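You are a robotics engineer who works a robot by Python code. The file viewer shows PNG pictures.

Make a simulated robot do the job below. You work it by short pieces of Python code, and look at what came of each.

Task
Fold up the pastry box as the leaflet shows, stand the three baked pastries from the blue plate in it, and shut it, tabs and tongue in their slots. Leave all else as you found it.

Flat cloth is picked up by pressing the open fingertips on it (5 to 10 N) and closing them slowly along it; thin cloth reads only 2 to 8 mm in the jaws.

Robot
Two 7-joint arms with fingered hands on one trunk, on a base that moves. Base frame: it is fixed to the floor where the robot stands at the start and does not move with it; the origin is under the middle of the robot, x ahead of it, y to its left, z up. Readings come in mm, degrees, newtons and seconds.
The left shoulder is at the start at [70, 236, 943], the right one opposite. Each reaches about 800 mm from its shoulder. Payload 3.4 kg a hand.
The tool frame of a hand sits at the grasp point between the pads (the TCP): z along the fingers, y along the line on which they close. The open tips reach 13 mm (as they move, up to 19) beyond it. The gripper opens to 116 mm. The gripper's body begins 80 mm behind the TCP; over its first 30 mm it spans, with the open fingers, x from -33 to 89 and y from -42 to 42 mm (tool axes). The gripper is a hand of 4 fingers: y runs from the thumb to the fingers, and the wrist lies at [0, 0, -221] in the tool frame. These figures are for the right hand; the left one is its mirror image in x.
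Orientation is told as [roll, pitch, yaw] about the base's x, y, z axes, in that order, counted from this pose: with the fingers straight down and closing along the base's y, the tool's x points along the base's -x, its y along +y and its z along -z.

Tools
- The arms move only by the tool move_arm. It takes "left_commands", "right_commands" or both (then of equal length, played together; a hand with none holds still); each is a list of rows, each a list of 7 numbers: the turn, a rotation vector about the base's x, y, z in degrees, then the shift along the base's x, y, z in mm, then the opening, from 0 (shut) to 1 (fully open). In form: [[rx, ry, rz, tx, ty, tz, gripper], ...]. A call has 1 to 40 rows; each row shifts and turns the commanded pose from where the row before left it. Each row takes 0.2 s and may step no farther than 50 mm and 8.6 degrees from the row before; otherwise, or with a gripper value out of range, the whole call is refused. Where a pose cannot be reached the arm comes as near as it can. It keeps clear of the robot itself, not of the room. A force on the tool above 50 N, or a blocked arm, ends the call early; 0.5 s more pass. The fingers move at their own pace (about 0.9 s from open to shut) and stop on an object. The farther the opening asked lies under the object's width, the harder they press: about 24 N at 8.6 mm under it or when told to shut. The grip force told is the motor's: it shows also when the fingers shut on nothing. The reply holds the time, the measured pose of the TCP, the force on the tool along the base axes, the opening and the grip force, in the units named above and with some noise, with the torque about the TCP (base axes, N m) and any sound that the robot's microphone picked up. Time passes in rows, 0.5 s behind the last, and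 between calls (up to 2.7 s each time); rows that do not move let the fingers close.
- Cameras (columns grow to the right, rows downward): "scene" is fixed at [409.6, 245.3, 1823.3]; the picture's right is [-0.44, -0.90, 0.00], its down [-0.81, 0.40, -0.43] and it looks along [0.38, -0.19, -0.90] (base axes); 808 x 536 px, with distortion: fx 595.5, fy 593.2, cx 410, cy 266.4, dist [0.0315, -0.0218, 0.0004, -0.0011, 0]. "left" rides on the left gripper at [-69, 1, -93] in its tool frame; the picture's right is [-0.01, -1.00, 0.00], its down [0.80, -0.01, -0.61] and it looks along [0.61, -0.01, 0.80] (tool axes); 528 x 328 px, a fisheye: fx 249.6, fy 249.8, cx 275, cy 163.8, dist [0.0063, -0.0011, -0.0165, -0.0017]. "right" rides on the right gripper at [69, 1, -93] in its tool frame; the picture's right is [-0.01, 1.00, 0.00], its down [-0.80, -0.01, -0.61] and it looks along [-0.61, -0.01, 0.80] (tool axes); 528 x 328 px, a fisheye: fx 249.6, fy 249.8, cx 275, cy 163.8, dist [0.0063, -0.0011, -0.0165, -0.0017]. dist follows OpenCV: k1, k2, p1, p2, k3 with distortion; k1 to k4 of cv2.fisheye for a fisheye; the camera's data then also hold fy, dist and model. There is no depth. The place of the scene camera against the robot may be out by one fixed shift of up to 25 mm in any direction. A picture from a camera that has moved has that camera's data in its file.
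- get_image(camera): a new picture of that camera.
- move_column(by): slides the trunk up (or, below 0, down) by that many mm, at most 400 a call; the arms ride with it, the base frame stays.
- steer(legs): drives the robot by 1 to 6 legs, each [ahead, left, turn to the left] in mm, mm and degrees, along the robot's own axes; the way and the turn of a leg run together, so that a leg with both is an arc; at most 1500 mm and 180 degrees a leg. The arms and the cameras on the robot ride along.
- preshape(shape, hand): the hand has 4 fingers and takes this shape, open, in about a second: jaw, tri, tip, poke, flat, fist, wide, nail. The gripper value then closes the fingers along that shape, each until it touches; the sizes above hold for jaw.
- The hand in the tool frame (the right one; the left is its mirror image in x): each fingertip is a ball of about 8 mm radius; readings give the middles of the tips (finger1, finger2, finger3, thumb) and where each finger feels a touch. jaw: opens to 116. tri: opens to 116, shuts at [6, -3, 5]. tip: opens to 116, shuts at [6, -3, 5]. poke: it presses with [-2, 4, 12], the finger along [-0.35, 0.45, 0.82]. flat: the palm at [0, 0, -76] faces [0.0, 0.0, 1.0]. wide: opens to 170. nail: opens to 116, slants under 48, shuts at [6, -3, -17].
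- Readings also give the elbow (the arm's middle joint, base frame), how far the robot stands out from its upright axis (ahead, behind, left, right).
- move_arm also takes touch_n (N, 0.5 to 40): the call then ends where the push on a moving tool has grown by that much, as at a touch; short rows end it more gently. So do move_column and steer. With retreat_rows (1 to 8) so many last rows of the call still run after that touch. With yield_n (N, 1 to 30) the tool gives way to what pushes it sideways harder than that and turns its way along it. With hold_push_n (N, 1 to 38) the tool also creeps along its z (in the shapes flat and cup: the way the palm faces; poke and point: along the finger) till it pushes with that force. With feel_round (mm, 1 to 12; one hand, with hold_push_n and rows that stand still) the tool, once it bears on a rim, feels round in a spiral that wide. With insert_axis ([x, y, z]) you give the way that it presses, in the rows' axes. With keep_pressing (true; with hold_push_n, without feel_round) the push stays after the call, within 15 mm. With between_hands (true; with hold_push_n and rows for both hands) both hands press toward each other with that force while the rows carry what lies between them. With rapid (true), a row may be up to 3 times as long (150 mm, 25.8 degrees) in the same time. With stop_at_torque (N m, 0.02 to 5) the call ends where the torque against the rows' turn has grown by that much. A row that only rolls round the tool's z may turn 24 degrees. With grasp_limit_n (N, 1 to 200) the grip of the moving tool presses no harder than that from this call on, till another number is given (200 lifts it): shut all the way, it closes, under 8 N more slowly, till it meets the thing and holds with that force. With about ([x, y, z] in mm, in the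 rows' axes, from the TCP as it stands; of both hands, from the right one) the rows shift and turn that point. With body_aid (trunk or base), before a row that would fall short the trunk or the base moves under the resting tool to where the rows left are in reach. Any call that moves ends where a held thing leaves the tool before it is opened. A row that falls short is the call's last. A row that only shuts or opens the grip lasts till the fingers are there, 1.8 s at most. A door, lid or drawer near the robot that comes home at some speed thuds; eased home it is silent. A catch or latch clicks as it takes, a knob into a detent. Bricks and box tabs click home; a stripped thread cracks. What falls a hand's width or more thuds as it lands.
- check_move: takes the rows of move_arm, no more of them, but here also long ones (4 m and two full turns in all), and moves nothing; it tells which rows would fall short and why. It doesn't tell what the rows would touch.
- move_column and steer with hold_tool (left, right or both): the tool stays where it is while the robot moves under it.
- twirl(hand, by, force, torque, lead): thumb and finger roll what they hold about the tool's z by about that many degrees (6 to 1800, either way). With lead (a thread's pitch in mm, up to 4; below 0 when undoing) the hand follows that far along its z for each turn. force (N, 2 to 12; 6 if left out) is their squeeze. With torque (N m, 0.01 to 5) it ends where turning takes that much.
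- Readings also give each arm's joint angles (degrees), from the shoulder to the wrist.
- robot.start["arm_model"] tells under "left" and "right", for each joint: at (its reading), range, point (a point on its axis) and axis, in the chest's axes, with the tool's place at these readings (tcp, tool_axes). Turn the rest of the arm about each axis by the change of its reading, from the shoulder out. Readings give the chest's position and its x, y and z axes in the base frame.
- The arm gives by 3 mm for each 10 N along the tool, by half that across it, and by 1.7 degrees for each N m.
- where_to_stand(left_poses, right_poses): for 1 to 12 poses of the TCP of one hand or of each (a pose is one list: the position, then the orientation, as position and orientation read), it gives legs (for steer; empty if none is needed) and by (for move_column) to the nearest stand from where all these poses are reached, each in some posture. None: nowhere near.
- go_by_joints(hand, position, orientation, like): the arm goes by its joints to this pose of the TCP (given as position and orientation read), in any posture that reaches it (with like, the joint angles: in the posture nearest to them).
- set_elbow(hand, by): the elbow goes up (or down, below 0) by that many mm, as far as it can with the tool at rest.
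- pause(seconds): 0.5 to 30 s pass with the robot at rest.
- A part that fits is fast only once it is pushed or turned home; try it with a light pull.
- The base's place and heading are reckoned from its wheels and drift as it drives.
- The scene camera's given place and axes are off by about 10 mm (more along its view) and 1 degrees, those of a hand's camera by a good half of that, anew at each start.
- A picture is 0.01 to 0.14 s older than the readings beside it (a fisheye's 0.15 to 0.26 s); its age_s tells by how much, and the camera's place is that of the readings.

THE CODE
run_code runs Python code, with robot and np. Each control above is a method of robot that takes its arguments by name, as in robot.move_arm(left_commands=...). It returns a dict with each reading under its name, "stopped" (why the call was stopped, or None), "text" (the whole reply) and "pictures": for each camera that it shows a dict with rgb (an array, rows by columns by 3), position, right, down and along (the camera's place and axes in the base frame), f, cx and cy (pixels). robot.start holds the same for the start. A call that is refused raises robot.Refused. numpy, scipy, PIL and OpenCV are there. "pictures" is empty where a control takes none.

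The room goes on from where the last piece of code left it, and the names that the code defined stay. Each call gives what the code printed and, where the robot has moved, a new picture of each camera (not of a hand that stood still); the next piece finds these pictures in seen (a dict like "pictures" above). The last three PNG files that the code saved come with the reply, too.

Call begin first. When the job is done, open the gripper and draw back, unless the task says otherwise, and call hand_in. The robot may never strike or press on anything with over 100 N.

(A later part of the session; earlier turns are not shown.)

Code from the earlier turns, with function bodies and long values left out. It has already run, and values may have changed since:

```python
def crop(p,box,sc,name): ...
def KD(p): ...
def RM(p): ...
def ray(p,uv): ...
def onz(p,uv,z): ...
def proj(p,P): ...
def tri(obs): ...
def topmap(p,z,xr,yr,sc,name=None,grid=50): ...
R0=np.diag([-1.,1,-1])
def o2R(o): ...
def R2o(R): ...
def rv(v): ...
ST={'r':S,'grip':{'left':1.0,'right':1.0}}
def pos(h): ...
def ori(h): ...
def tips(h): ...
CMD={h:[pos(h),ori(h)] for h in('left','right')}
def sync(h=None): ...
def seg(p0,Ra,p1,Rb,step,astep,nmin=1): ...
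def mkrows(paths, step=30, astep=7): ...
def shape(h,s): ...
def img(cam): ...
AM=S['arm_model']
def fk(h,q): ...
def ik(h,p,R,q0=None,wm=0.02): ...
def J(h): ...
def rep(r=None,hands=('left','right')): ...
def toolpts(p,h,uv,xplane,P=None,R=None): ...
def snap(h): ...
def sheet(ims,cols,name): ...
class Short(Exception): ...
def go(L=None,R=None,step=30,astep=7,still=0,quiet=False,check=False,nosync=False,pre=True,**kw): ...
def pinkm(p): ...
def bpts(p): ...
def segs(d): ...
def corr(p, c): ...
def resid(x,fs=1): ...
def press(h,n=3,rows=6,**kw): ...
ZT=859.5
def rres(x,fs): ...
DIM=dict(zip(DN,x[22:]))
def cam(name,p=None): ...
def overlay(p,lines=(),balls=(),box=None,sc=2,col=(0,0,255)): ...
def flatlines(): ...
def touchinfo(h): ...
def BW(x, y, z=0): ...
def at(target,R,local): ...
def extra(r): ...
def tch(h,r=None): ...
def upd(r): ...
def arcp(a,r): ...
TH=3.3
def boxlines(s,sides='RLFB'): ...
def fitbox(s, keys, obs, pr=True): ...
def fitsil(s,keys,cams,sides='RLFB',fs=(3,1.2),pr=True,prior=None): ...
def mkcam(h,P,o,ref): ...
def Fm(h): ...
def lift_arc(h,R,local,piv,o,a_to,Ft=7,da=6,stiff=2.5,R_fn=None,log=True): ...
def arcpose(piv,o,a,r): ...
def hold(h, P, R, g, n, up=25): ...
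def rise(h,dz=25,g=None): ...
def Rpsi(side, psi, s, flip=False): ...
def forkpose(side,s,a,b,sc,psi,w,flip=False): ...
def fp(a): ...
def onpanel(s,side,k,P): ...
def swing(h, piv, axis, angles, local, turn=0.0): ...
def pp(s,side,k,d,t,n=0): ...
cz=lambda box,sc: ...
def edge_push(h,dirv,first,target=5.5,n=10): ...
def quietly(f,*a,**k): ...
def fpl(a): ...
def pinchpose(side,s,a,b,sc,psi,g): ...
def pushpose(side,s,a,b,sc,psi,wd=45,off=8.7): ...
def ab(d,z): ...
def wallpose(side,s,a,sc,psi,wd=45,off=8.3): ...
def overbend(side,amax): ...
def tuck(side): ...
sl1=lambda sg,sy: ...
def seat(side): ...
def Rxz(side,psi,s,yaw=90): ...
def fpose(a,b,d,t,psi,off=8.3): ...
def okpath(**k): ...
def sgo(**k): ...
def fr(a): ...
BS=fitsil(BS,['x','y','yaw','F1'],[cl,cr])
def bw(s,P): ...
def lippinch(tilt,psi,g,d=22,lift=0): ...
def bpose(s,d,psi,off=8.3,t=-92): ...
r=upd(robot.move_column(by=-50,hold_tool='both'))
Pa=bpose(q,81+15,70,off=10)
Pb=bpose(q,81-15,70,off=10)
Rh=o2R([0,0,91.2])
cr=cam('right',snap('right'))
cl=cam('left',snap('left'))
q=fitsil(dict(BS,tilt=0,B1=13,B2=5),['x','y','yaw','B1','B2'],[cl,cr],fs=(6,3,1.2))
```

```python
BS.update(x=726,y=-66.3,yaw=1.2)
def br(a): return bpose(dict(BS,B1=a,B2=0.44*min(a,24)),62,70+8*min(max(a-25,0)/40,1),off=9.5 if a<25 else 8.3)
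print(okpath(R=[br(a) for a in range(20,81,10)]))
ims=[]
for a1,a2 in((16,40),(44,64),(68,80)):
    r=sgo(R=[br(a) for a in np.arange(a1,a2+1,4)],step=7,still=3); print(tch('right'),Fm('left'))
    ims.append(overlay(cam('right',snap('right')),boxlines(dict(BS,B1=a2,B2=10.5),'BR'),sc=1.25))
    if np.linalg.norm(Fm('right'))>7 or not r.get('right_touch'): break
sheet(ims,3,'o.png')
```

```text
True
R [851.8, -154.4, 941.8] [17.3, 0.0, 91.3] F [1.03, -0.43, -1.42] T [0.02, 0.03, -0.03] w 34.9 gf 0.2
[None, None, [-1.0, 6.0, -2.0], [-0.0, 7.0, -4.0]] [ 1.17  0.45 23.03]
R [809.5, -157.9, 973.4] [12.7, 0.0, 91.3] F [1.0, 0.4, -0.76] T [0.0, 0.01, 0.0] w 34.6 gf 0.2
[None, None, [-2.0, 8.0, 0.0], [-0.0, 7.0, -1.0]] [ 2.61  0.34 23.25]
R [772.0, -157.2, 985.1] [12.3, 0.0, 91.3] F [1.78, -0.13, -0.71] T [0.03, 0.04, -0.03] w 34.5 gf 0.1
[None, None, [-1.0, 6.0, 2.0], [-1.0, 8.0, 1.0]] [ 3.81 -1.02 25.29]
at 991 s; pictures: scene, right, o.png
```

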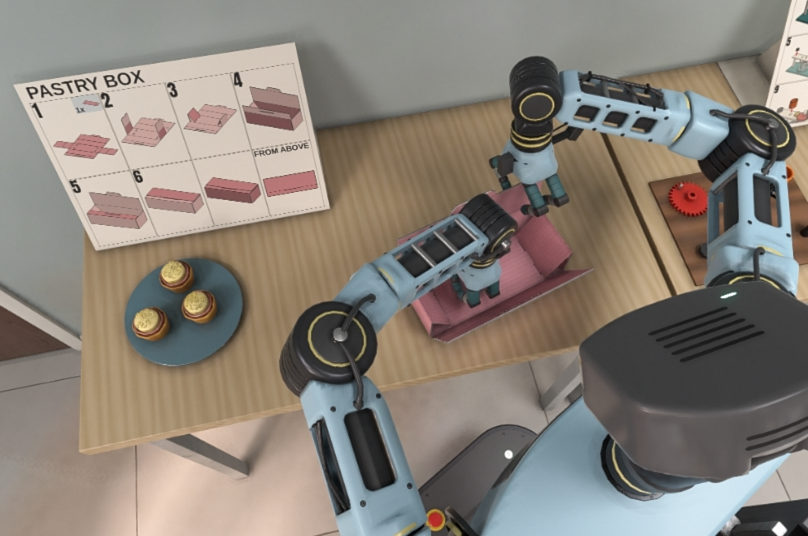

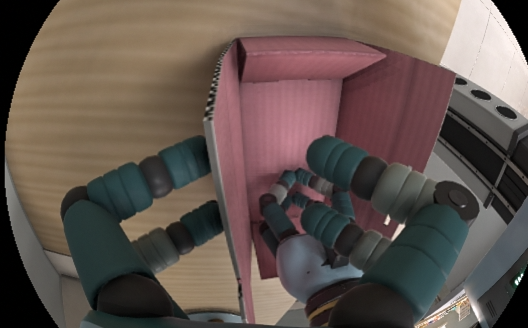

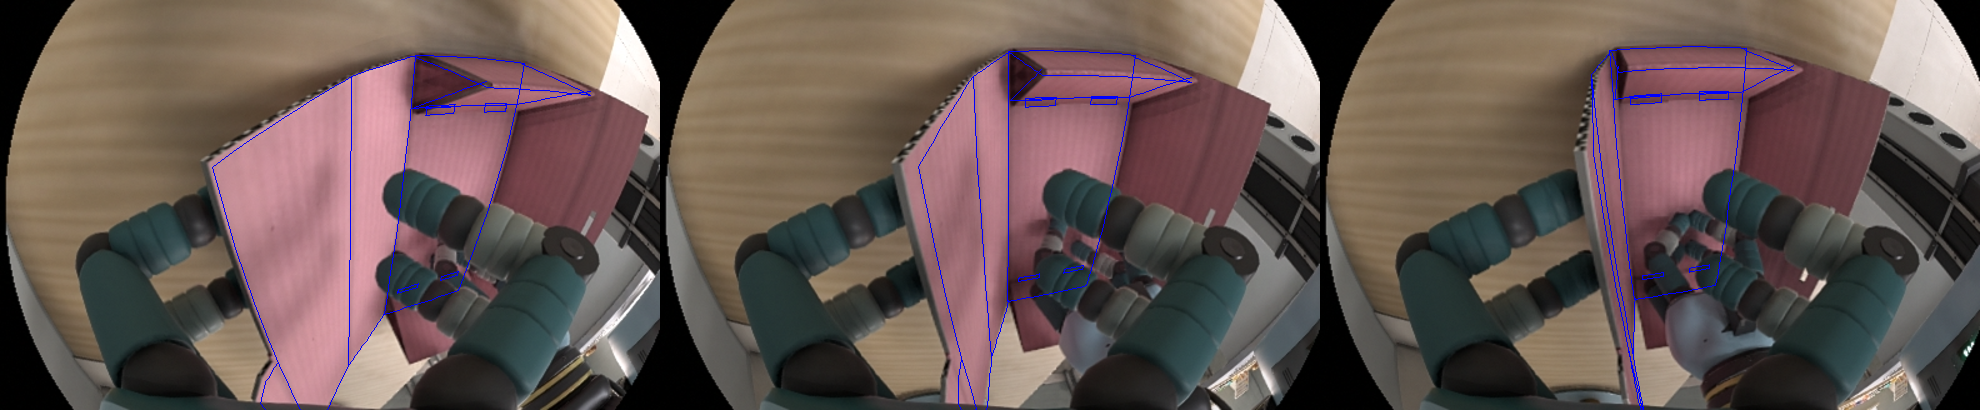

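```python
for a in (83,86):
    r=sgo(R=br(a),step=4,still=3)
    if np.linalg.norm(Fm('right'))>4: break
robot.pause(seconds=2)
for a in (76,66,57):
    try: sgo(R=br(a),step=8,quiet=True)
    except Short: pass
sgo(R=(pos('right')+[15,0,45],None,None),step=12,quiet=True)
rise('left',30); sgo(L=(bw(BS,[-15,40,170]),None,None),step=20,quiet=True)
shape('right','jaw')
sgo(L=(bw(BS,[-10,190,150]),o2R([0,0,91]),1),R=(bw(BS,[20,-175,190]),o2R([0,0,91]),1),still=2)
cr=cam('right',snap('right')); cl=cam('left',snap('left'))
BS=fitsil(dict(BS,B1=63,B2=0),['x','y','yaw','B1','B2','F1','F2'],[cl,cr],fs=(6,3,1.2))
sheet([overlay(c,boxlines(BS),box=(130,20,420,260),sc=3.2) for c in(cl,cr)],2,'o.png')
```

```text
R [765.8, -157.7, 985.5] [12.3, 0.0, 91.3] F [1.34, 0.08, -0.34] T [0.0, 0.03, -0.01] w 34.7 gf 0.1
R [756.7, -157.6, 986.7] [12.3, 0.1, 91.3] F [1.16, -0.04, -0.66] T [-0.02, 0.01, -0.01] w 35.1 gf 0.1
STOP: stopped in row 3 (left hand): the held thing left the tool; the commanded pose is now the measured one
L [719.1, -33.2, 881.4] [0.1, -0.2, 91.3] F [-0.1, -0.6, -0.2] T [0.0, 0.04, 0.0] w 8.5 gf 0.1
Traceback (most recent call last):
  File "code72", line 10, in <module>
    rise('left',30); sgo(L=(bw(BS,[-15,40,170]),None,None),step=20,quiet=True)
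    ~~~~^^^^^^^^^^^
  File "code23", line 8, in rise
    def rise(h,dz=25,g=None): return go(**{h[0].upper():(pos(h)+[0,0,dz],None,g)},step=12,quiet=True)
                                     ~~^^^^^^^^^^^^^^^^^^^^^^^^^^^^^^^^^^^^^^^^^^^^^^^^^^^^^^^^^^^^^^
  File "code11", line 32, in go
    if 'touch_n' not in kw: rep(r,list(rows)); raise Short()
                                               ^^^^^^^^^^^^^
Short
at 1002 s; pictures: scene, right, left
```

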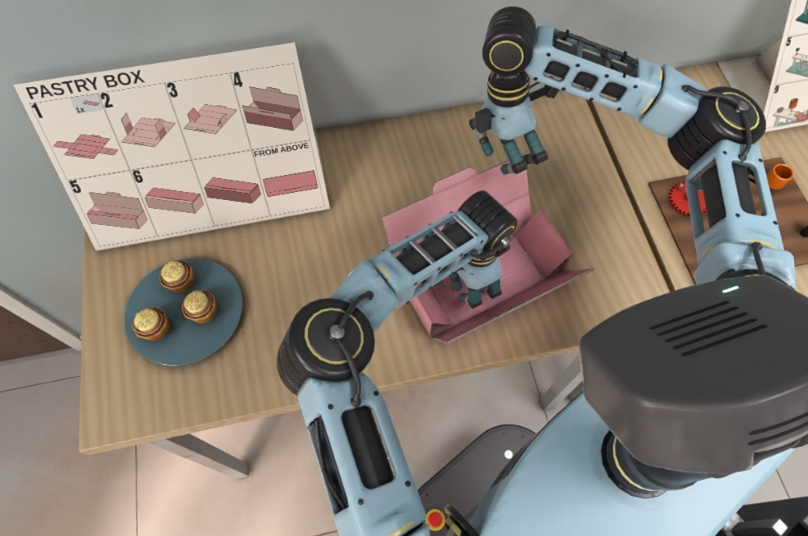

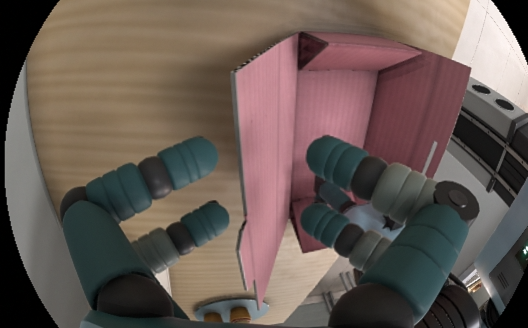

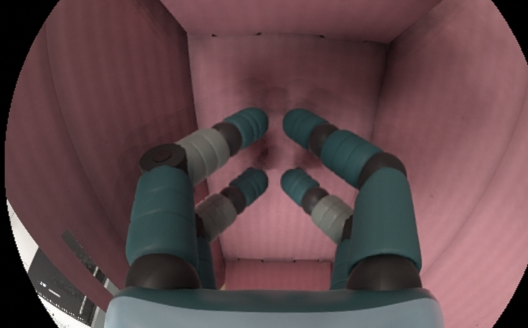

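```python
def tgo(**k):
    # as sgo, but goes on once after a 'held thing left' stop
    try: return sgo(**k)
    except Short:
        if 'held thing' not in str(ST['last'].get('stopped')): raise
        return sgo(**{a:(b[-1] if a in('L','R') and isinstance(b,list) else b) for a,b in k.items()})
sgo(L=(bw(BS,[-15,40,170]),None,None),step=20,quiet=True)
sgo(R=(pos('right')+[0,0,25],None,None),quiet=True); shape('right','jaw')
sgo(L=(bw(BS,[-10,190,150]),o2R([0,0,91]),1),R=(bw(BS,[20,-175,190]),o2R([0,0,91]),1),still=2)
cr=cam('right',snap('right')); cl=cam('left',snap('left'))
BS=fitsil(dict(BS,B1=63,B2=0),['x','y','yaw','B1','B2','F1','F2'],[cl,cr],fs=(6,3,1.2))
sheet([overlay(c,boxlines(BS),box=(130,20,420,260),sc=3.2) for c in(cl,cr)],2,'o.png')
```

```text
right jaw [[19.3, 63.1, 4.5], [-18.6, 63.3, 5.2], [-19.1, -62.5, 4.3], [19.4, -64.6, 4.9]] 113.7
L [713.7, 123.3, 1012.1] [0.1, 0.0, 91.0] F [0.2, 0.21, 0.07] T [-0.01, 0.02, 0.01] w 116.1 gf 0.1
R [747.9, -241.2, 1053.6] [-0.3, 0.0, 91.3] F [-0.5, -0.19, 0.13] T [0.01, -0.01, -0.04] w 115.6 gf 0.0
{'x': 723.7, 'y': -66.1, 'yaw': 0.7, 'B1': 60.1, 'B2': 2.8, 'F1': 62.1, 'F2': 3.9} med 0.42
at 1009 s; pictures: scene, right, left, o.png
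```

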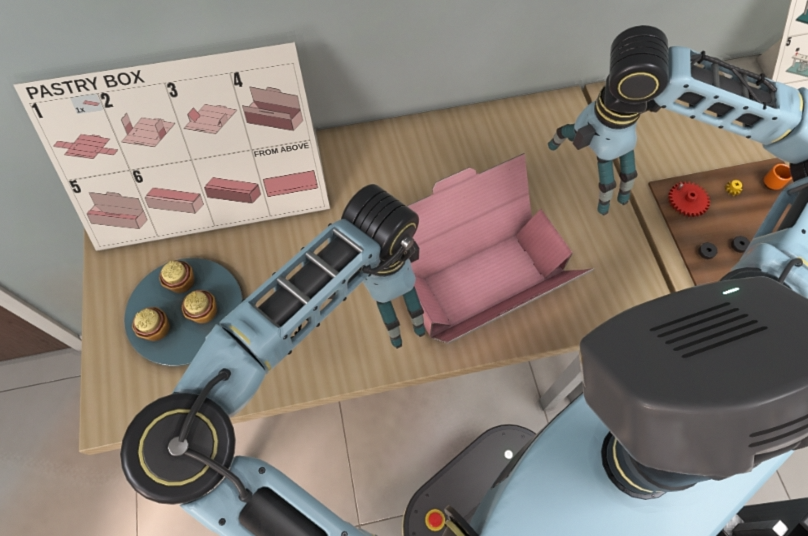

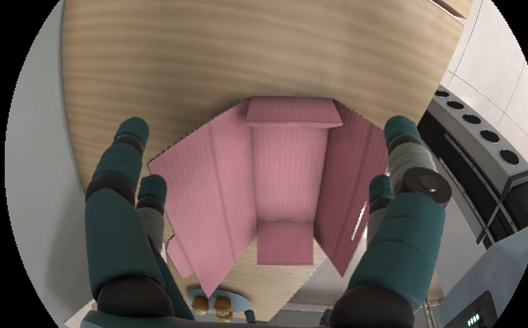

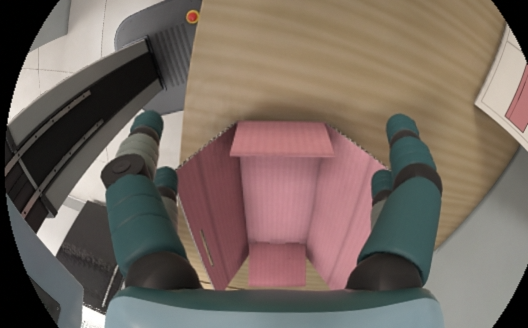

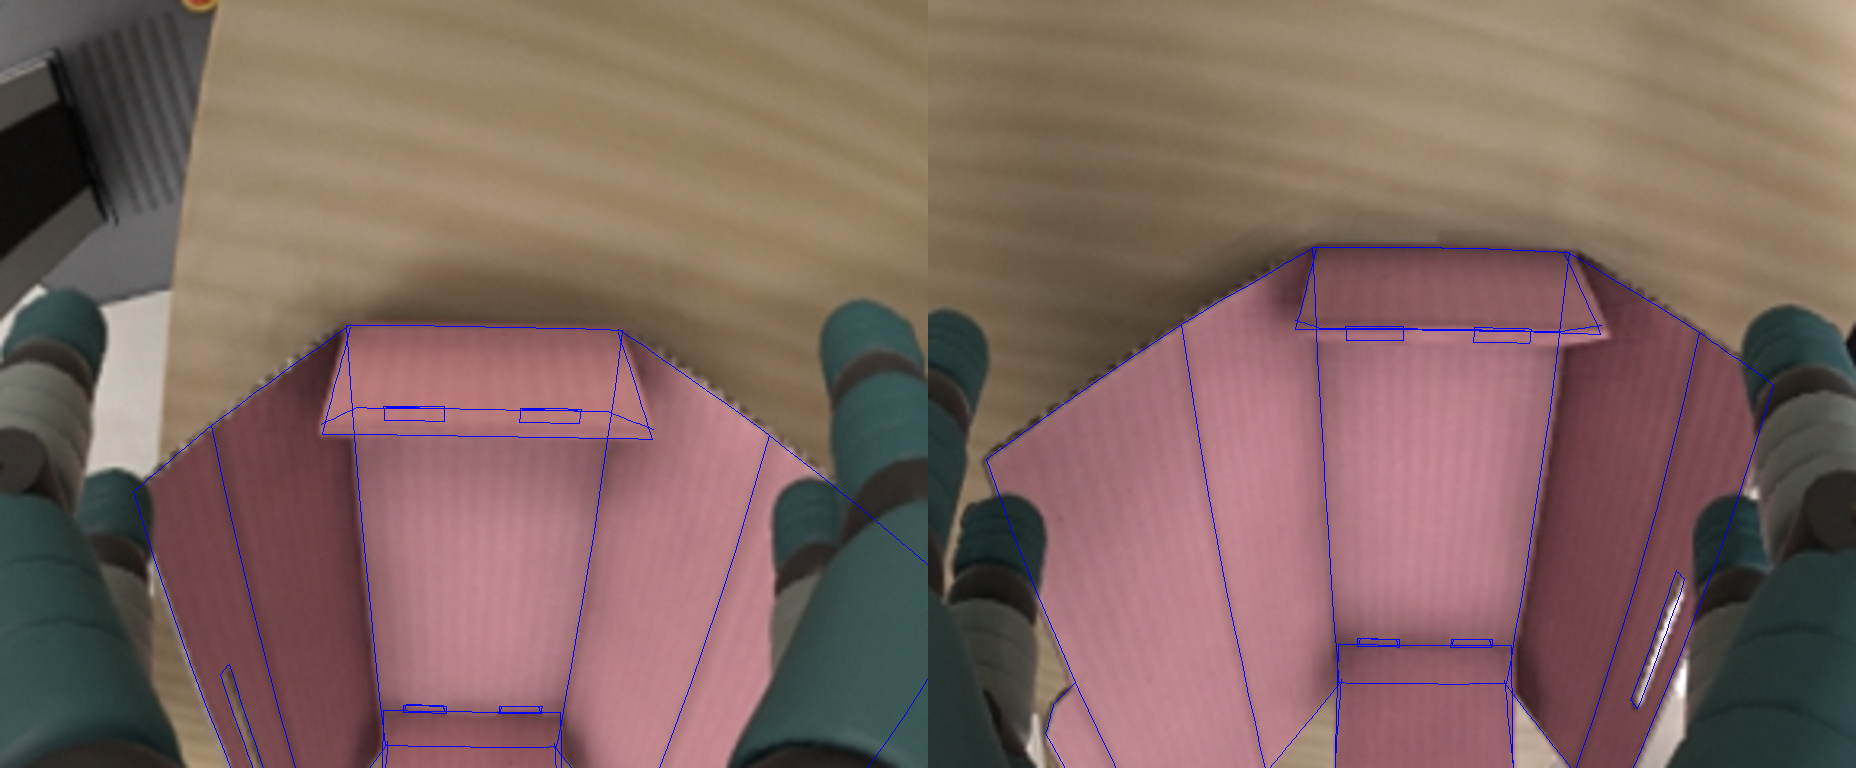

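```python
BS.update(x=724.5,B1=61,B2=2,F1=62,F2=1)
sgo(L=(bw(BS,[-20,230,170]),o2R([0,0,0]),1),astep=8,quiet=True); sgo(L=(None,o2R([0,0,-89.3]),1),astep=8,quiet=True); print(J('left'))
shape('left','wide')
for g in (0.85,0.7,0.6,1): go(L=(None,None,g),still=3,quiet=True); print(g,ST['r']['left_grip_width'],ST['r']['left_fingertips'][0],ST['r']['left_fingertips'][2])
def sqpose(s,y=112,z=33,tilt=24,g=1,x=0):
    R=rv([0,0,s['yaw']])@rv([-(90-tilt),0,0])@rv([0,0,-90])@R0; return (at(bw(s,[x,y,z]),R,[0,0,3]),R,g)
path=[sqpose(BS,185,110,45),sqpose(BS,175,60,24),sqpose(BS,160,33),sqpose(BS)]
print(okpath(L=path))
qq=np.array(J('left'))
for P in path:
    qq,e=ik('left',P[0],P[1],qq); print(qq.round(0),round(e,1),fk('left',qq)[2][[3,5]].round(0).tolist())
```

```text
[99.8, 32.0, -86.1, 109.7, -79.2, 95.9, -112.8]
left wide [[-18.7, 93.9, -12.2], [19.4, 92.9, -12.5], [18.8, -93.5, -13.5], [-18.4, -94.8, -13.1]] 170.3
0.85 143.8 [-19.0, 80.2, -4.0] [18.9, -79.4, -4.0]
0.7 118.0 [-18.9, 67.0, 4.7] [18.8, -67.1, 4.1]
0.6 101.6 [-19.4, 59.3, 4.8] [19.5, -59.6, 5.2]
1 169.9 [-19.0, 93.6, -13.1] [19.3, -95.3, -13.7]
True
[  73.   48.  -78.  109.  -68.   61. -140.] 0.0 [[492.0, 479.0, 1121.0], [720.0, 278.0, 1131.0]]
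[  51.   47.  -70.   99.  -52.   54. -169.] 0.0 [[463.0, 472.0, 1055.0], [720.0, 314.0, 1014.0]]
[  49.   44.  -71.   97.  -54.   52. -171.] 0.0 [[468.0, 461.0, 1042.0], [720.0, 299.0, 987.0]]
[  51.   38.  -75.   97.  -58.   47. -166.] 0.0 [[488.0, 441.0, 1035.0], [721.0, 251.0, 987.0]]
at 1022 s; pictures: scene, left
```

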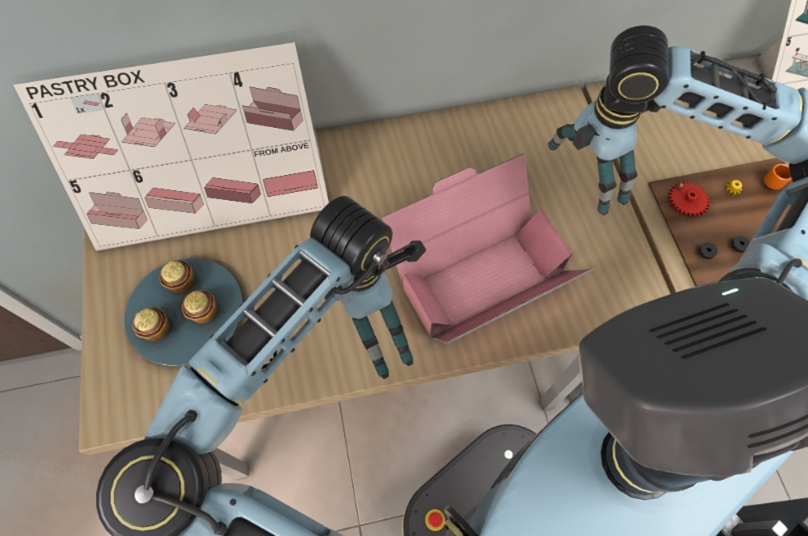

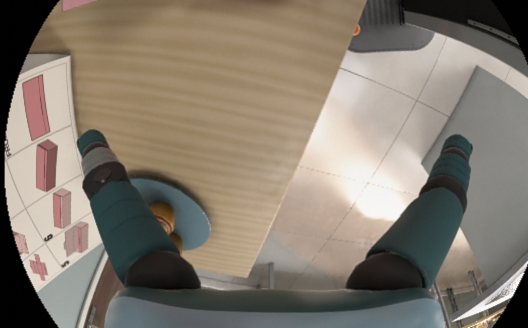

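```python
def stoppose(s,gap=1.0,up=0):
    R=rv([0,0,s['yaw']])@rv([12,0,0])@rv([0,0,90])@R0
    return (at(bw(s,[0,-DIM['L']/2-1.8-8.3-gap,8.5+up]),R,[-19,0,5]),R,0.15)
P=stoppose(BS,12,70); sgo(R=P,still=2,quiet=True); sgo(R=stoppose(BS,8),step=12,quiet=True); sgo(R=stoppose(BS,1.5),step=3,still=2); print(onpanel(BS,'R',1,tips('right')))
sgo(L=path[:2],step=20,astep=6,quiet=True); sgo(L=sqpose(BS,150,31),step=10,still=2); print(J('left'))
cl=cam('left',snap('left')); cr=cam('right',snap('right'))
q=fitsil(BS,['x','y','yaw','B1','F1'],[cl],fs=(4,1.2))
sheet([overlay(c,boxlines(BS),sc=1.8) for c in(cl,cr)],2,'o.png')
```

```text
! off right [0.6 3.3 5.3] 0.7
  ! off right [ 0.4 -4.2  5.7] 1.7
R [726.9, -234.2, 877.8] [-0.6, -10.4, 90.9] F [-0.33, -7.61, 28.11] T [-0.7, -0.04, -0.07] w 16.2 gf 0.1
[[  8.15 -16.01 -54.31]
 [ 15.91 -16.15 -17.61]
 [ 15.38  17.05 -17.29]
 [  7.94  16.   -54.46]]
  ! off left [ 3.3 -0.2 -1.4] 0.5
  ! off left [-3.4 -0.1  0.7] 0.5
L [719.3, 86.5, 895.6] [-0.6, -65.7, -89.0] F [0.67, -0.38, -0.36] T [-0.02, -0.03, -0.01] w 169.9 gf 0.1
[51.1, 43.5, -73.6, 97.6, -54.2, 50.5, -169.0]
{'x': 723.7, 'y': -63.1, 'yaw': 0.9, 'B1': 61.9, 'F1': 64.7} med 0.24
at 1033 s; pictures: scene, right, left, o.png
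```

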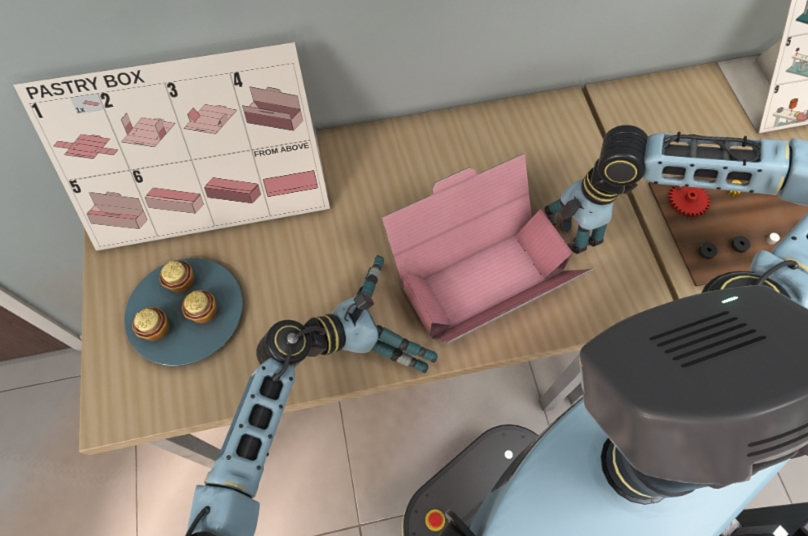

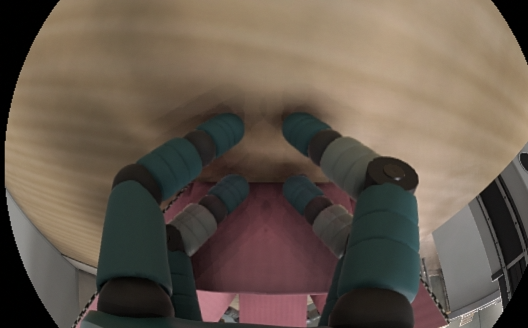

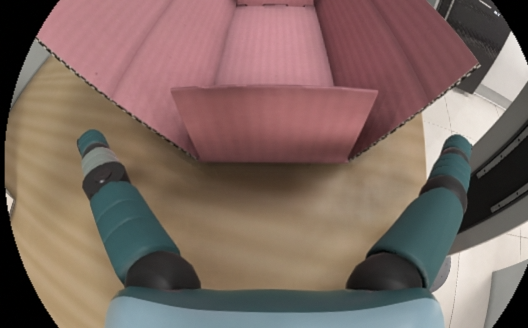

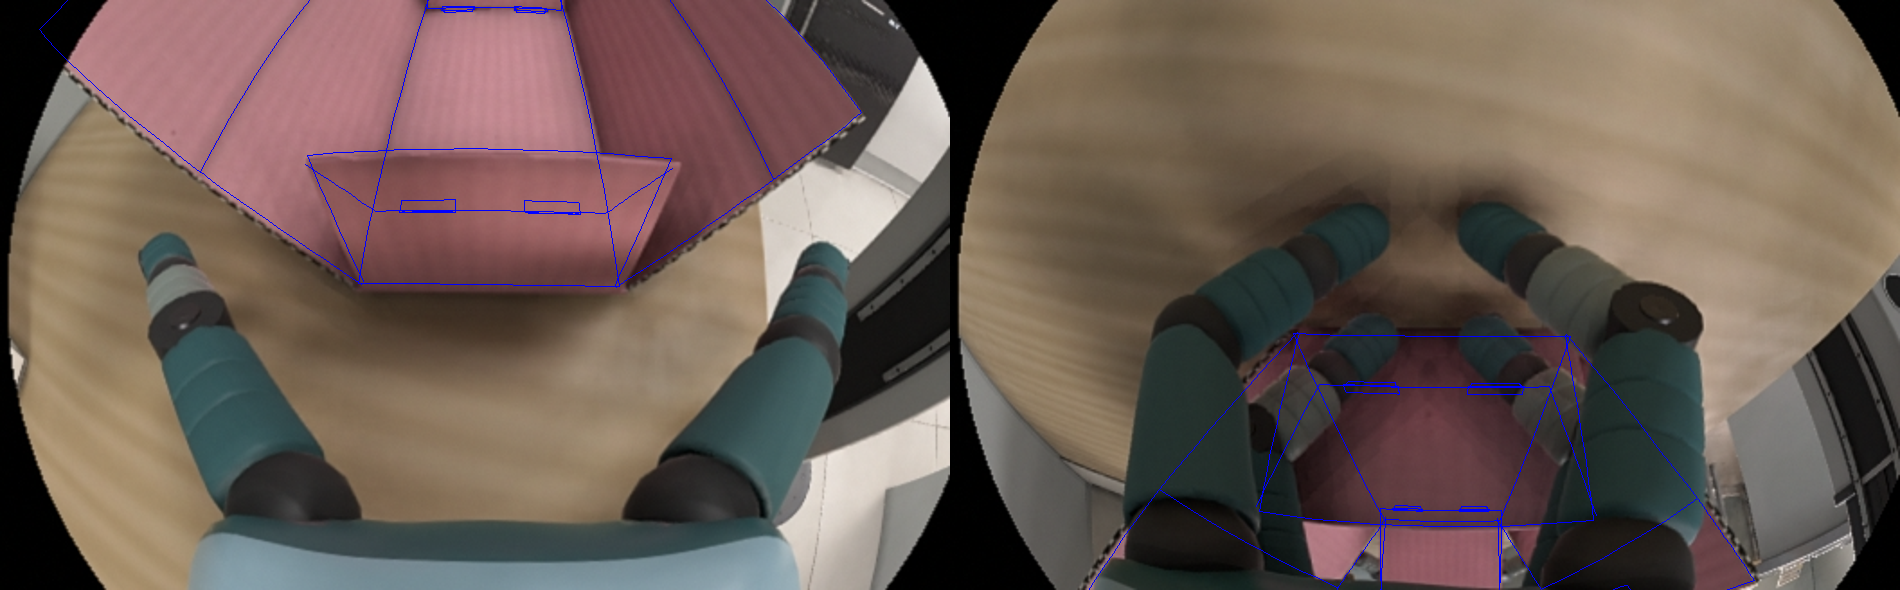

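```python
try: go(R=(CMD['right'][0]+[0,-4,12],None,None),step=4,nosync=True,still=2)
except Short: pass
BS.update(x=724.2,y=-64.5,yaw=0.9,F1=63.5)
sgo(R=stoppose(BS,1.5,9),step=3,still=2); print(onpanel(BS,'R',1,tips('right')),tips('right')[:,2]-ZT)
sgo(L=sqpose(BS,118,31),step=4,still=2); print(tch('left'))
for g in (0.9,0.8,0.72):
    go(L=(None,None,g),still=3,grasp_limit_n=20); print(tch('left'),Fm('right'))
cl=cam('left',snap('left'))
q=fitsil(dict(BS,B1=80,F1=80),['x','y','yaw','B1','F1'],[cl],fs=(6,3,1.2))
overlay(cl,boxlines(q),sc=2).save('o.png')
```

```text
! off right [ 1.2 -2.2 -3.9] 0.2
R [727.7, -236.2, 880.2] [0.1, -11.8, 90.7] F [0.37, -0.18, 1.28] T [0.0, -0.03, 0.0] w 18.2 gf 0.1
R [725.2, -226.8, 881.6] [0.0, -11.8, 90.7] F [-0.36, -0.01, 0.08] T [-0.01, 0.02, 0.02] w 17.8 gf 0.0
[[ 11.19 -18.41 -48.74]
 [ 20.35 -17.98 -11.73]
 [ 19.49  15.22 -11.57]
 [ 11.4   15.09 -49.31]] [12.89 22.05 21.19 13.1 ]
L [723.3, 55.6, 894.6] [-1.0, -66.0, -88.1] F [0.43, 3.41, 0.32] T [-0.1, 0.05, 0.08] w 168.6 gf 0.2
[[-3.0, -12.0, -8.0], None, None, [-4.0, 15.0, -8.0]]
  ! off left [-1.   2.3  2.3] 0.5
L [722.3, 57.9, 896.9] [-1.1, -65.8, -88.0] F [-0.1, 3.7, 0.5] T [-0.14, 0.02, 0.05] w 153.9 gf 4.6
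[[-3.0, -14.0, -11.0], None, None, [-2.0, 12.0, -11.0]] [-0.25 -3.72 -0.2 ]
L [722.4, 58.2, 897.0] [-1.0, -65.8, -88.0] F [0.38, 6.33, 1.12] T [-0.18, 0.02, 0.05] w 145.8 gf 5.0
[[-3.0, -13.0, -13.0], None, None, [-4.0, 13.0, -13.0]] [-0.16 -6.39  0.53]
L [722.9, 56.7, 898.8] [-1.3, -65.6, -88.4] F [-0.24, 4.77, 1.12] T [0.06, 0.05, -0.12] w 111.3 gf 6.5
[[-0.0, -13.0, -23.0], [-2.0, -6.0, -8.0], [-1.0, 7.0, -5.0], [-0.0, 13.0, -20.0]] [ 0.29 -4.91 -0.18]
{'x': 720.6, 'y': -65.6, 'yaw': 1.1, 'B1': 61.7, 'F1': 92.2} med 0.42
at 1043 s; pictures: scene, right, left, o.png
```

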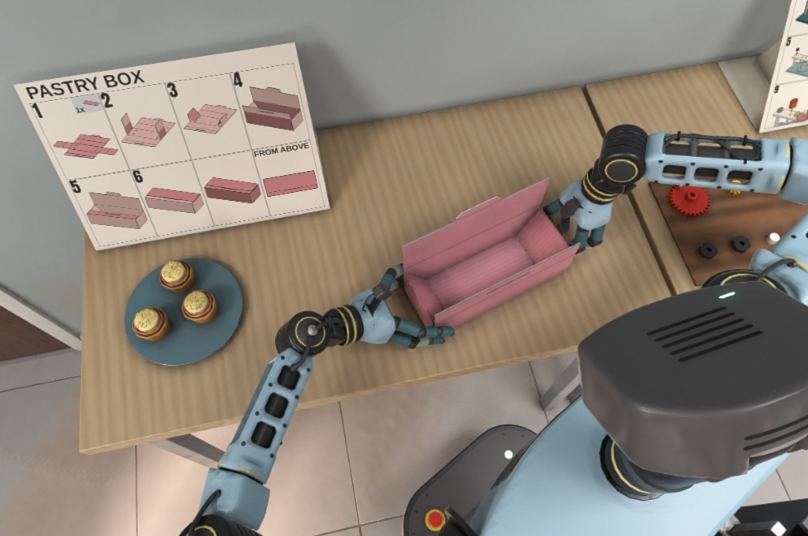

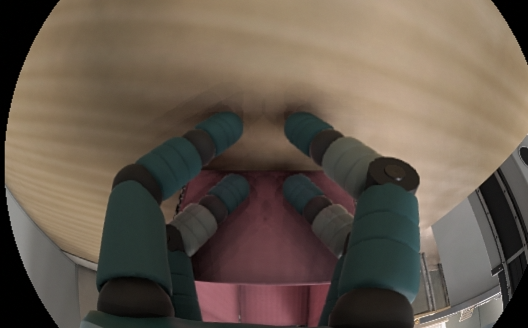

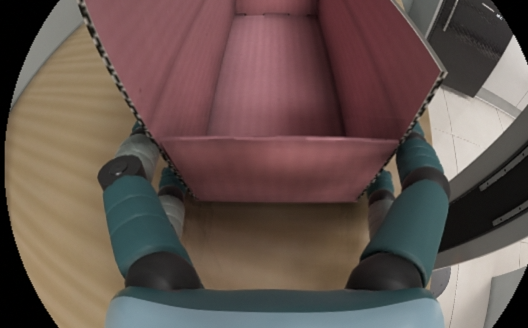

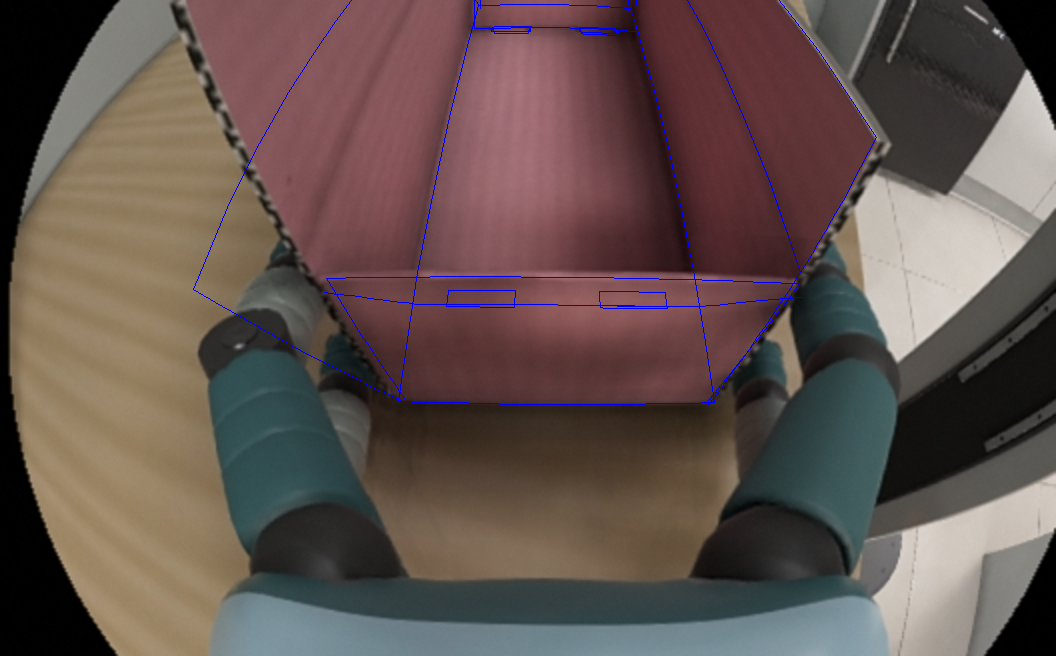

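```python
go(L=(None,None,0.5),still=5,grasp_limit_n=18); print(tch('left'),Fm('right'),ST['r']['left_fingertips'])
for i in range(3):
    try: go(R=(CMD['right'][0]+[0,-3,0],None,None),step=1.5,still=3,nosync=True)
    except Short: pass
    print(Fm('left'),tch('left'),ST['r']['left_grip_width'])
cl=cam('left',snap('left'))
q=fitsil(dict(BS,x=722,B1=90,F1=90,B2=0,F2=0),['x','y','yaw','B1','F1'],[cl],fs=(4,1.2))
overlay(cl,boxlines(q),sc=2).save('o.png')
```

```text
L [721.8, 56.3, 896.5] [-1.1, -65.6, -88.4] F [0.08, 3.36, 1.21] T [0.04, 0.02, -0.01] w 110.0 gf 18.6
[[-0.0, -9.0, -25.0], [0.0, -6.0, -10.0], [-2.0, 4.0, -9.0], [-1.0, 9.0, -22.0]] [ 0.19 -3.19 -0.15] [[-19.3, 58.2, 5.9], [18.6, 57.3, 7.6], [19.1, -59.4, 6.7], [-18.4, -62.6, 3.6]]
R [725.6, -230.8, 879.9] [-0.1, -11.8, 90.7] F [0.18, -0.39, -0.07] T [0.03, -0.01, -0.03] w 17.3 gf 0.0
[0.05 1.34 2.  ] [[0.0, -8.0, -24.0], [0.0, -6.0, -10.0], [-1.0, 5.0, -9.0], [-1.0, 10.0, -23.0]] 110.1
R [727.1, -233.5, 881.3] [-0.1, -11.8, 90.7] F [0.34, 0.12, -0.14] T [0.02, -0.01, -0.03] w 17.3 gf 0.2
[-0.18  0.75  2.19] [[-0.0, -8.0, -24.0], [-1.0, -6.0, -9.0], [-2.0, 6.0, -9.0], [-1.0, 9.0, -22.0]] 110.1
R [726.4, -236.0, 880.1] [-0.1, -11.8, 90.7] F [0.17, -0.29, 0.25] T [0.04, 0.0, -0.01] w 17.3 gf 0.0
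[0.12 0.87 2.12] [[-0.0, -8.0, -24.0], [1.0, -6.0, -9.0], [-1.0, 5.0, -9.0], [-1.0, 9.0, -23.0]] 110.1
{'x': 722.1, 'y': -65.2, 'yaw': 0.8, 'B1': 92.4, 'F1': 91.4} med 0.3
at 1049 s; pictures: scene, right, left, o.png
```

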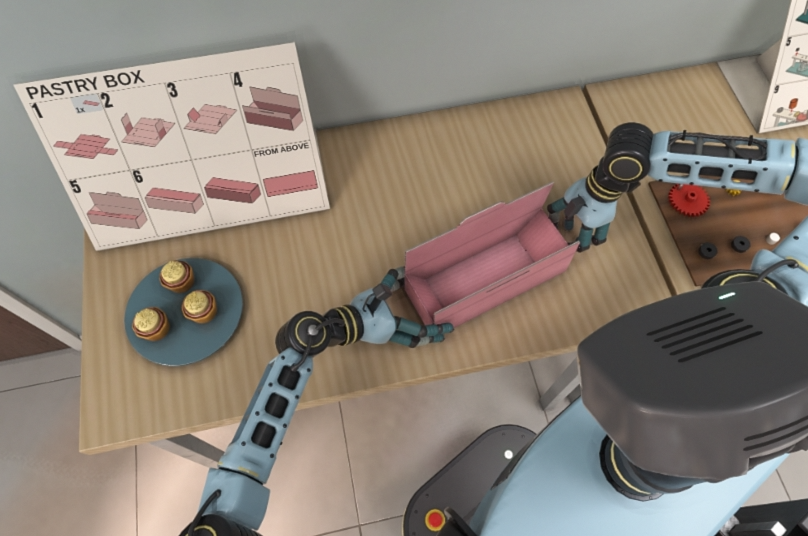

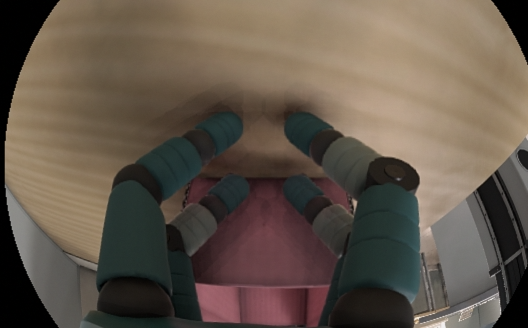

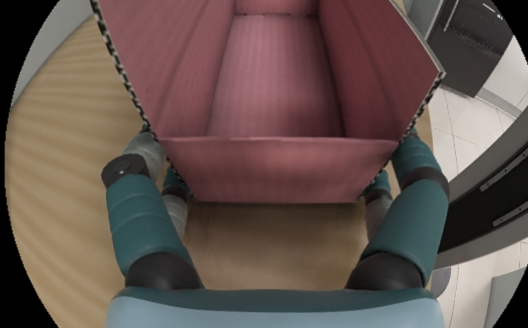

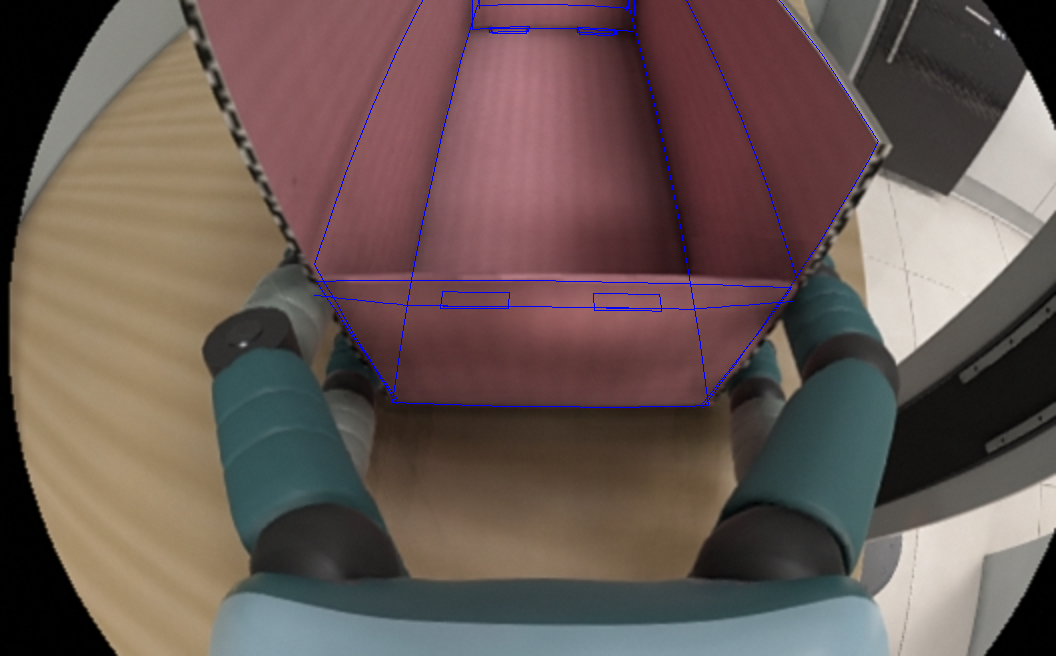

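```python
BS.update(x=722.8,y=-65.2,yaw=0.8,B1=91.5,F1=91,B2=0,F2=0)
sgo(R=(pos('right')+[0,-15,80],None,None),step=15,quiet=True); sgo(R=(pos('right')+[0,-10,130],o2R([0,0,91]),None),quiet=True)
def stand(x,y,hd,z=None):
    cp=np.array([x,y,ST['r']['chest position'][2] if z is None else z]); return {'chest position':cp,'chest axes':rv([0,0,hd]).T}
def ikat(st,h,poses,q0=None):
    old={k:ST['r'][k] for k in st}; ST['r'].update(st); qq=np.array(J(h) if q0 is None else q0,float); rg=np.array(AM[h]['range'])
    try:
        for P in poses:
            qq,e=ik(h,P[0],P[1],qq); print(' ',h,qq.round(0),'err',round(e,1),'margin',round(float(np.minimum(qq-rg[:,0],rg[:,1]-qq).min())),'wrist',fk(h,qq)[2][5].round(0))
    finally: ST['r'].update(old)
def tongpinch(b2,b3,psi,g,d=12.5):
    q=dict(BS,B2=b2,B3=b3); R=Rxz('B',psi,BS); return (at(pp(q,'B',3,d,0,-TH/2),R,[0,0,5]),R,g)
for st in ((281,14,0),(270,30,4)):
    print(st); ikat(stand(*st),'left',[(pos('left'),ori('left'))]); ikat(stand(*st),'right',[tongpinch(0,0,75,0),tongpinch(-5,40,130,0),tongpinch(-10,95,160,0)])
```

```text
! off right [2.4 1.2 1.4] 0.3
(281, 14, 0)
  left [  48.   53.  -70.  100.  -52.   44. -168.] err 0.0 margin 4 wrist [720. 257. 988.]
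  right [  89.   17.  -74.   69.   96. -114. -126.] err 0.0 margin 1 wrist [ 827.  -64. 1248.]
  right [ 83.  37. -78. 126.  50. -96. -99.] err 0.0 margin 18 wrist [ 622.  -67. 1200.]
  right [ 78.  39. -97. 136.   4. -96. -85.] err 0.0 margin 8 wrist [ 557.  -67. 1094.]
(270, 30, 4)
  left [  52.   42.  -72.   93.  -55.   46. -166.] err 0.0 margin 6 wrist [720. 257. 988.]
  right [  88.   25.  -73.   73.   96. -114. -126.] err 0.0 margin 1 wrist [ 827.  -64. 1248.]
  right [  81.   46.  -76.  129.   51.  -95. -100.] err 0.0 margin 15 wrist [ 622.  -67. 1200.]
  right [ 74.  48. -93. 140.   2. -94. -87.] err 0.0 margin 4 wrist [ 557.  -67. 1094.]
at 1052 s; pictures: scene, right
```

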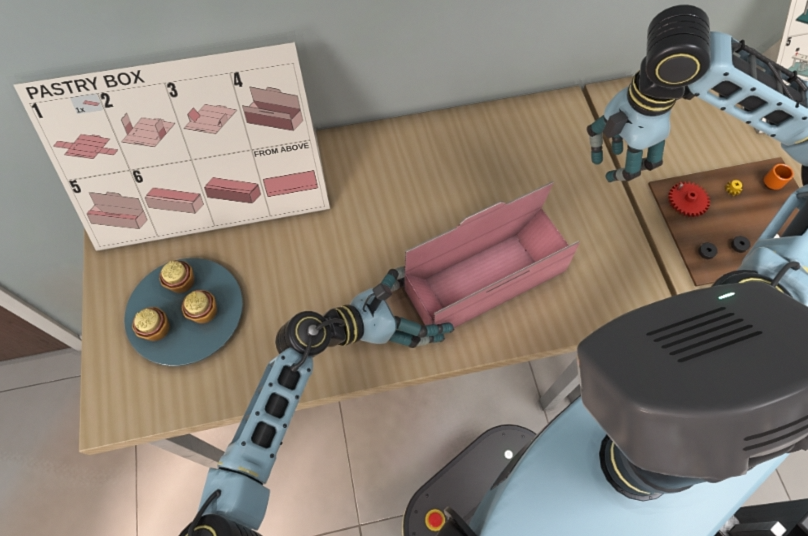

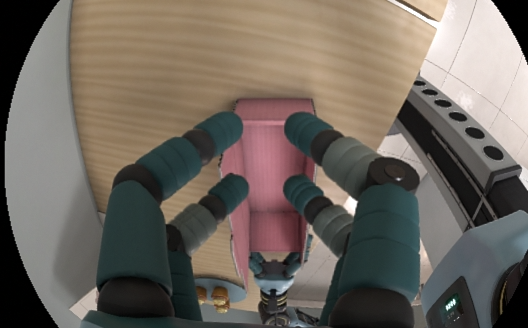

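```python
r=upd(robot.steer(legs=[[-48,14,-10]],hold_tool='both')); sync(); rep(r); print(r['robot x, y, heading'],extra(r))
r=upd(robot.move_column(by=60,hold_tool='both')); sync(); rep(r); print(extra(r),J('left'),J('right'))
P=tongpinch(0,0,91,0.3); sgo(R=(P[0]+[0,0,45],P[1],0.3),still=2,quiet=True)
cr=cam('right',snap('right')); cl=cam('left',snap('left'))
q=fitsil(BS,['x','y','yaw','B1','F1','B2'],[cl,cr],fs=(4,1.2))
overlay(cr,boxlines(q),box=(150,0,400,300),sc=3).save('o.png')
print(okpath(R=[P,tongpinch(-3,30,125,0),tongpinch(-10,95,160,0)]))
```

```text
L [723.0, 54.7, 896.6] [-1.1, -65.6, -88.1] F [-0.9, -1.3, 2.7] T [0.05, 0.07, 0.01] w 110.1 gf 18.3
R [725.4, -261.6, 1091.2] [-0.2, 0.3, 90.8] F [0.6, -0.7, 0.1] T [0.01, -0.01, 0.02] w 17.3 gf 0.0
[269.4, 20.7, 2.2] []
L [722.8, 55.3, 895.8] [-1.1, -65.6, -88.2] F [1.1, -0.1, 1.2] T [0.11, 0.04, 0.01] w 110.1 gf 18.5
R [725.4, -261.5, 1090.8] [-0.3, 0.3, 90.8] F [-0.2, 0.4, 0.0] T [0.01, -0.02, 0.03] w 17.3 gf 0.0
[] [34.2, 38.8, -57.1, 87.0, -63.9, 52.1, -172.4] [79.8, 65.2, -64.3, 108.8, 90.8, -106.9, -136.0]
{'x': 723.8, 'y': -65.2, 'yaw': 1.1, 'B1': 93.7, 'F1': 91.2, 'B2': -4.6} med 0.26
True
at 1060 s; pictures: scene, right, o.png
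```

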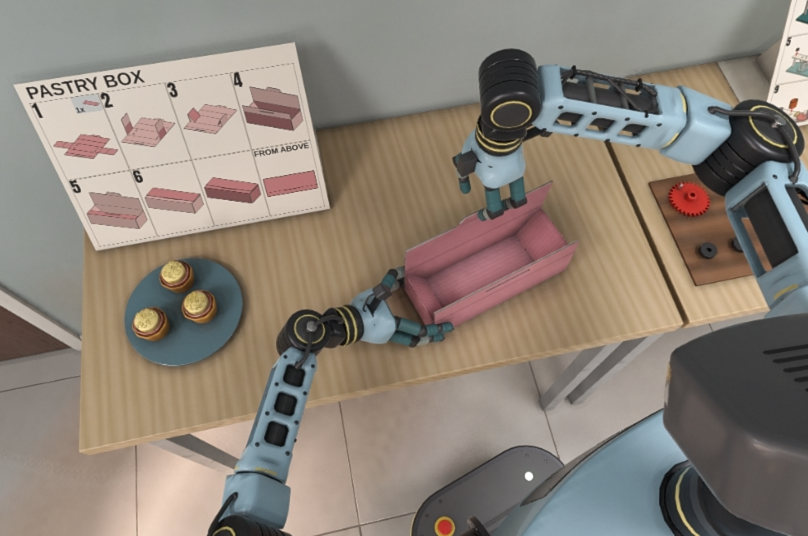

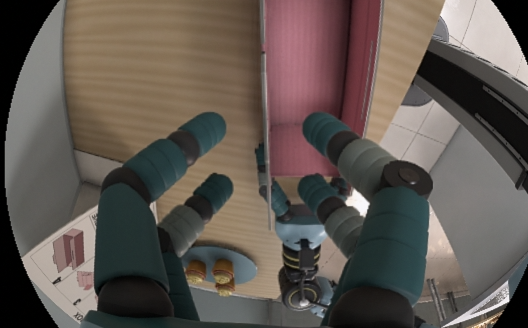

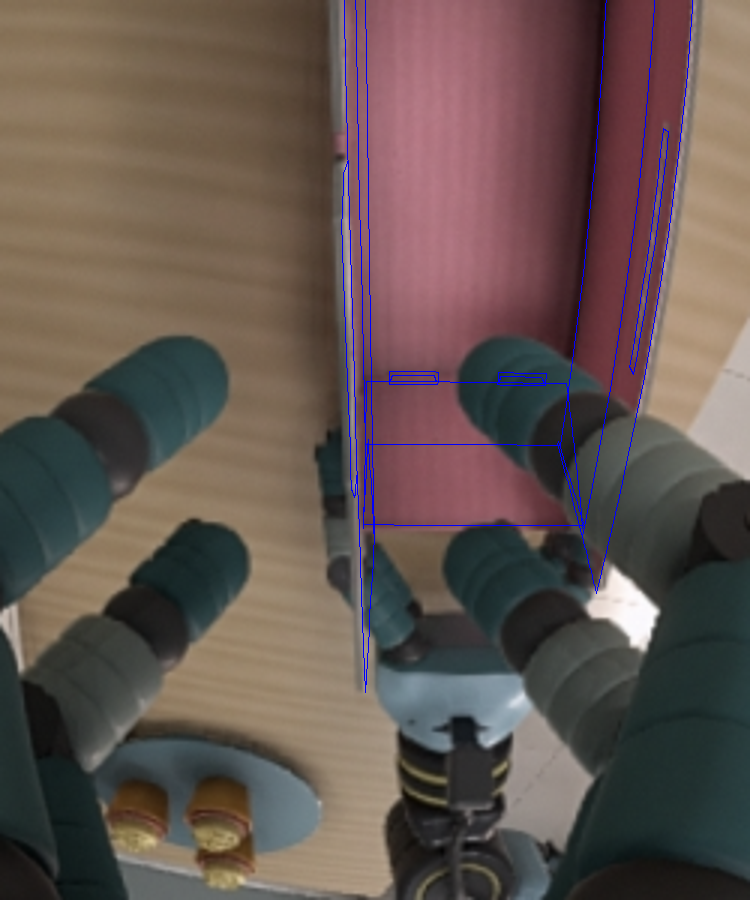

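```python
BS.update(x=723.6,y=-65.2,yaw=1.0,B1=91,B2=-1,F1=91)
sgo(R=tongpinch(-1,0,90,0.3,12),step=8,still=2,quiet=True)
go(R=(None,None,0),still=4,grasp_limit_n=12); print(tch('right'))
ims=[]
for lg,gl in(([(-1,12,106),(-1,25,120),(-3,40,133),(-5,52,142)],12),([(-7,65,150),(-9,80,156),(-10,95,160)],5)):
    sgo(R=[tongpinch(a,b,c_,0,12) for a,b,c_ in lg],step=3,astep=3,still=3,grasp_limit_n=gl); print(tch('right'),Fm('left'))
    cr=cam('right',snap('right')); ims.append(overlay(cr,boxlines(dict(BS,B2=lg[-1][0],B3=lg[-1][1]),'B'),box=(150,0,400,260),sc=3))
    if np.linalg.norm(Fm('right'))>12: break
sheet(ims,2,'o.png')
```

```text
R [771.6, -64.7, 1034.5] [0.0, 0.1, 91.0] F [-0.02, -0.04, 0.24] T [-0.01, 0.03, 0.07] w 0.0 gf 12.1
[[-0.0, -5.0, 0.0], [0.0, -5.0, 1.0], [-0.0, 5.0, 1.0], [-0.0, 5.0, 0.0]]
R [765.3, -64.7, 1030.0] [-51.8, -0.1, 91.4] F [-1.32, -0.47, 3.08] T [-0.03, 0.07, 0.06] w 0.0 gf 12.0
[[-0.0, -6.0, 1.0], [0.0, -5.0, 1.0], [-0.0, 5.0, -2.0], [1.0, 5.0, -0.0]] [ 0.85 -0.03  1.37]
R [765.9, -64.5, 1020.7] [-70.1, -0.2, 91.4] F [-1.45, -1.1, 7.54] T [-0.03, -0.05, 0.05] w 0.0 gf 4.8
[[0.0, -6.0, -1.0], [0.0, -6.0, 1.0], [-0.0, 6.0, 0.0], [-0.0, 7.0, 1.0]] [1.77 0.23 1.65]
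at 1071 s; pictures: scene, right, o.png
```

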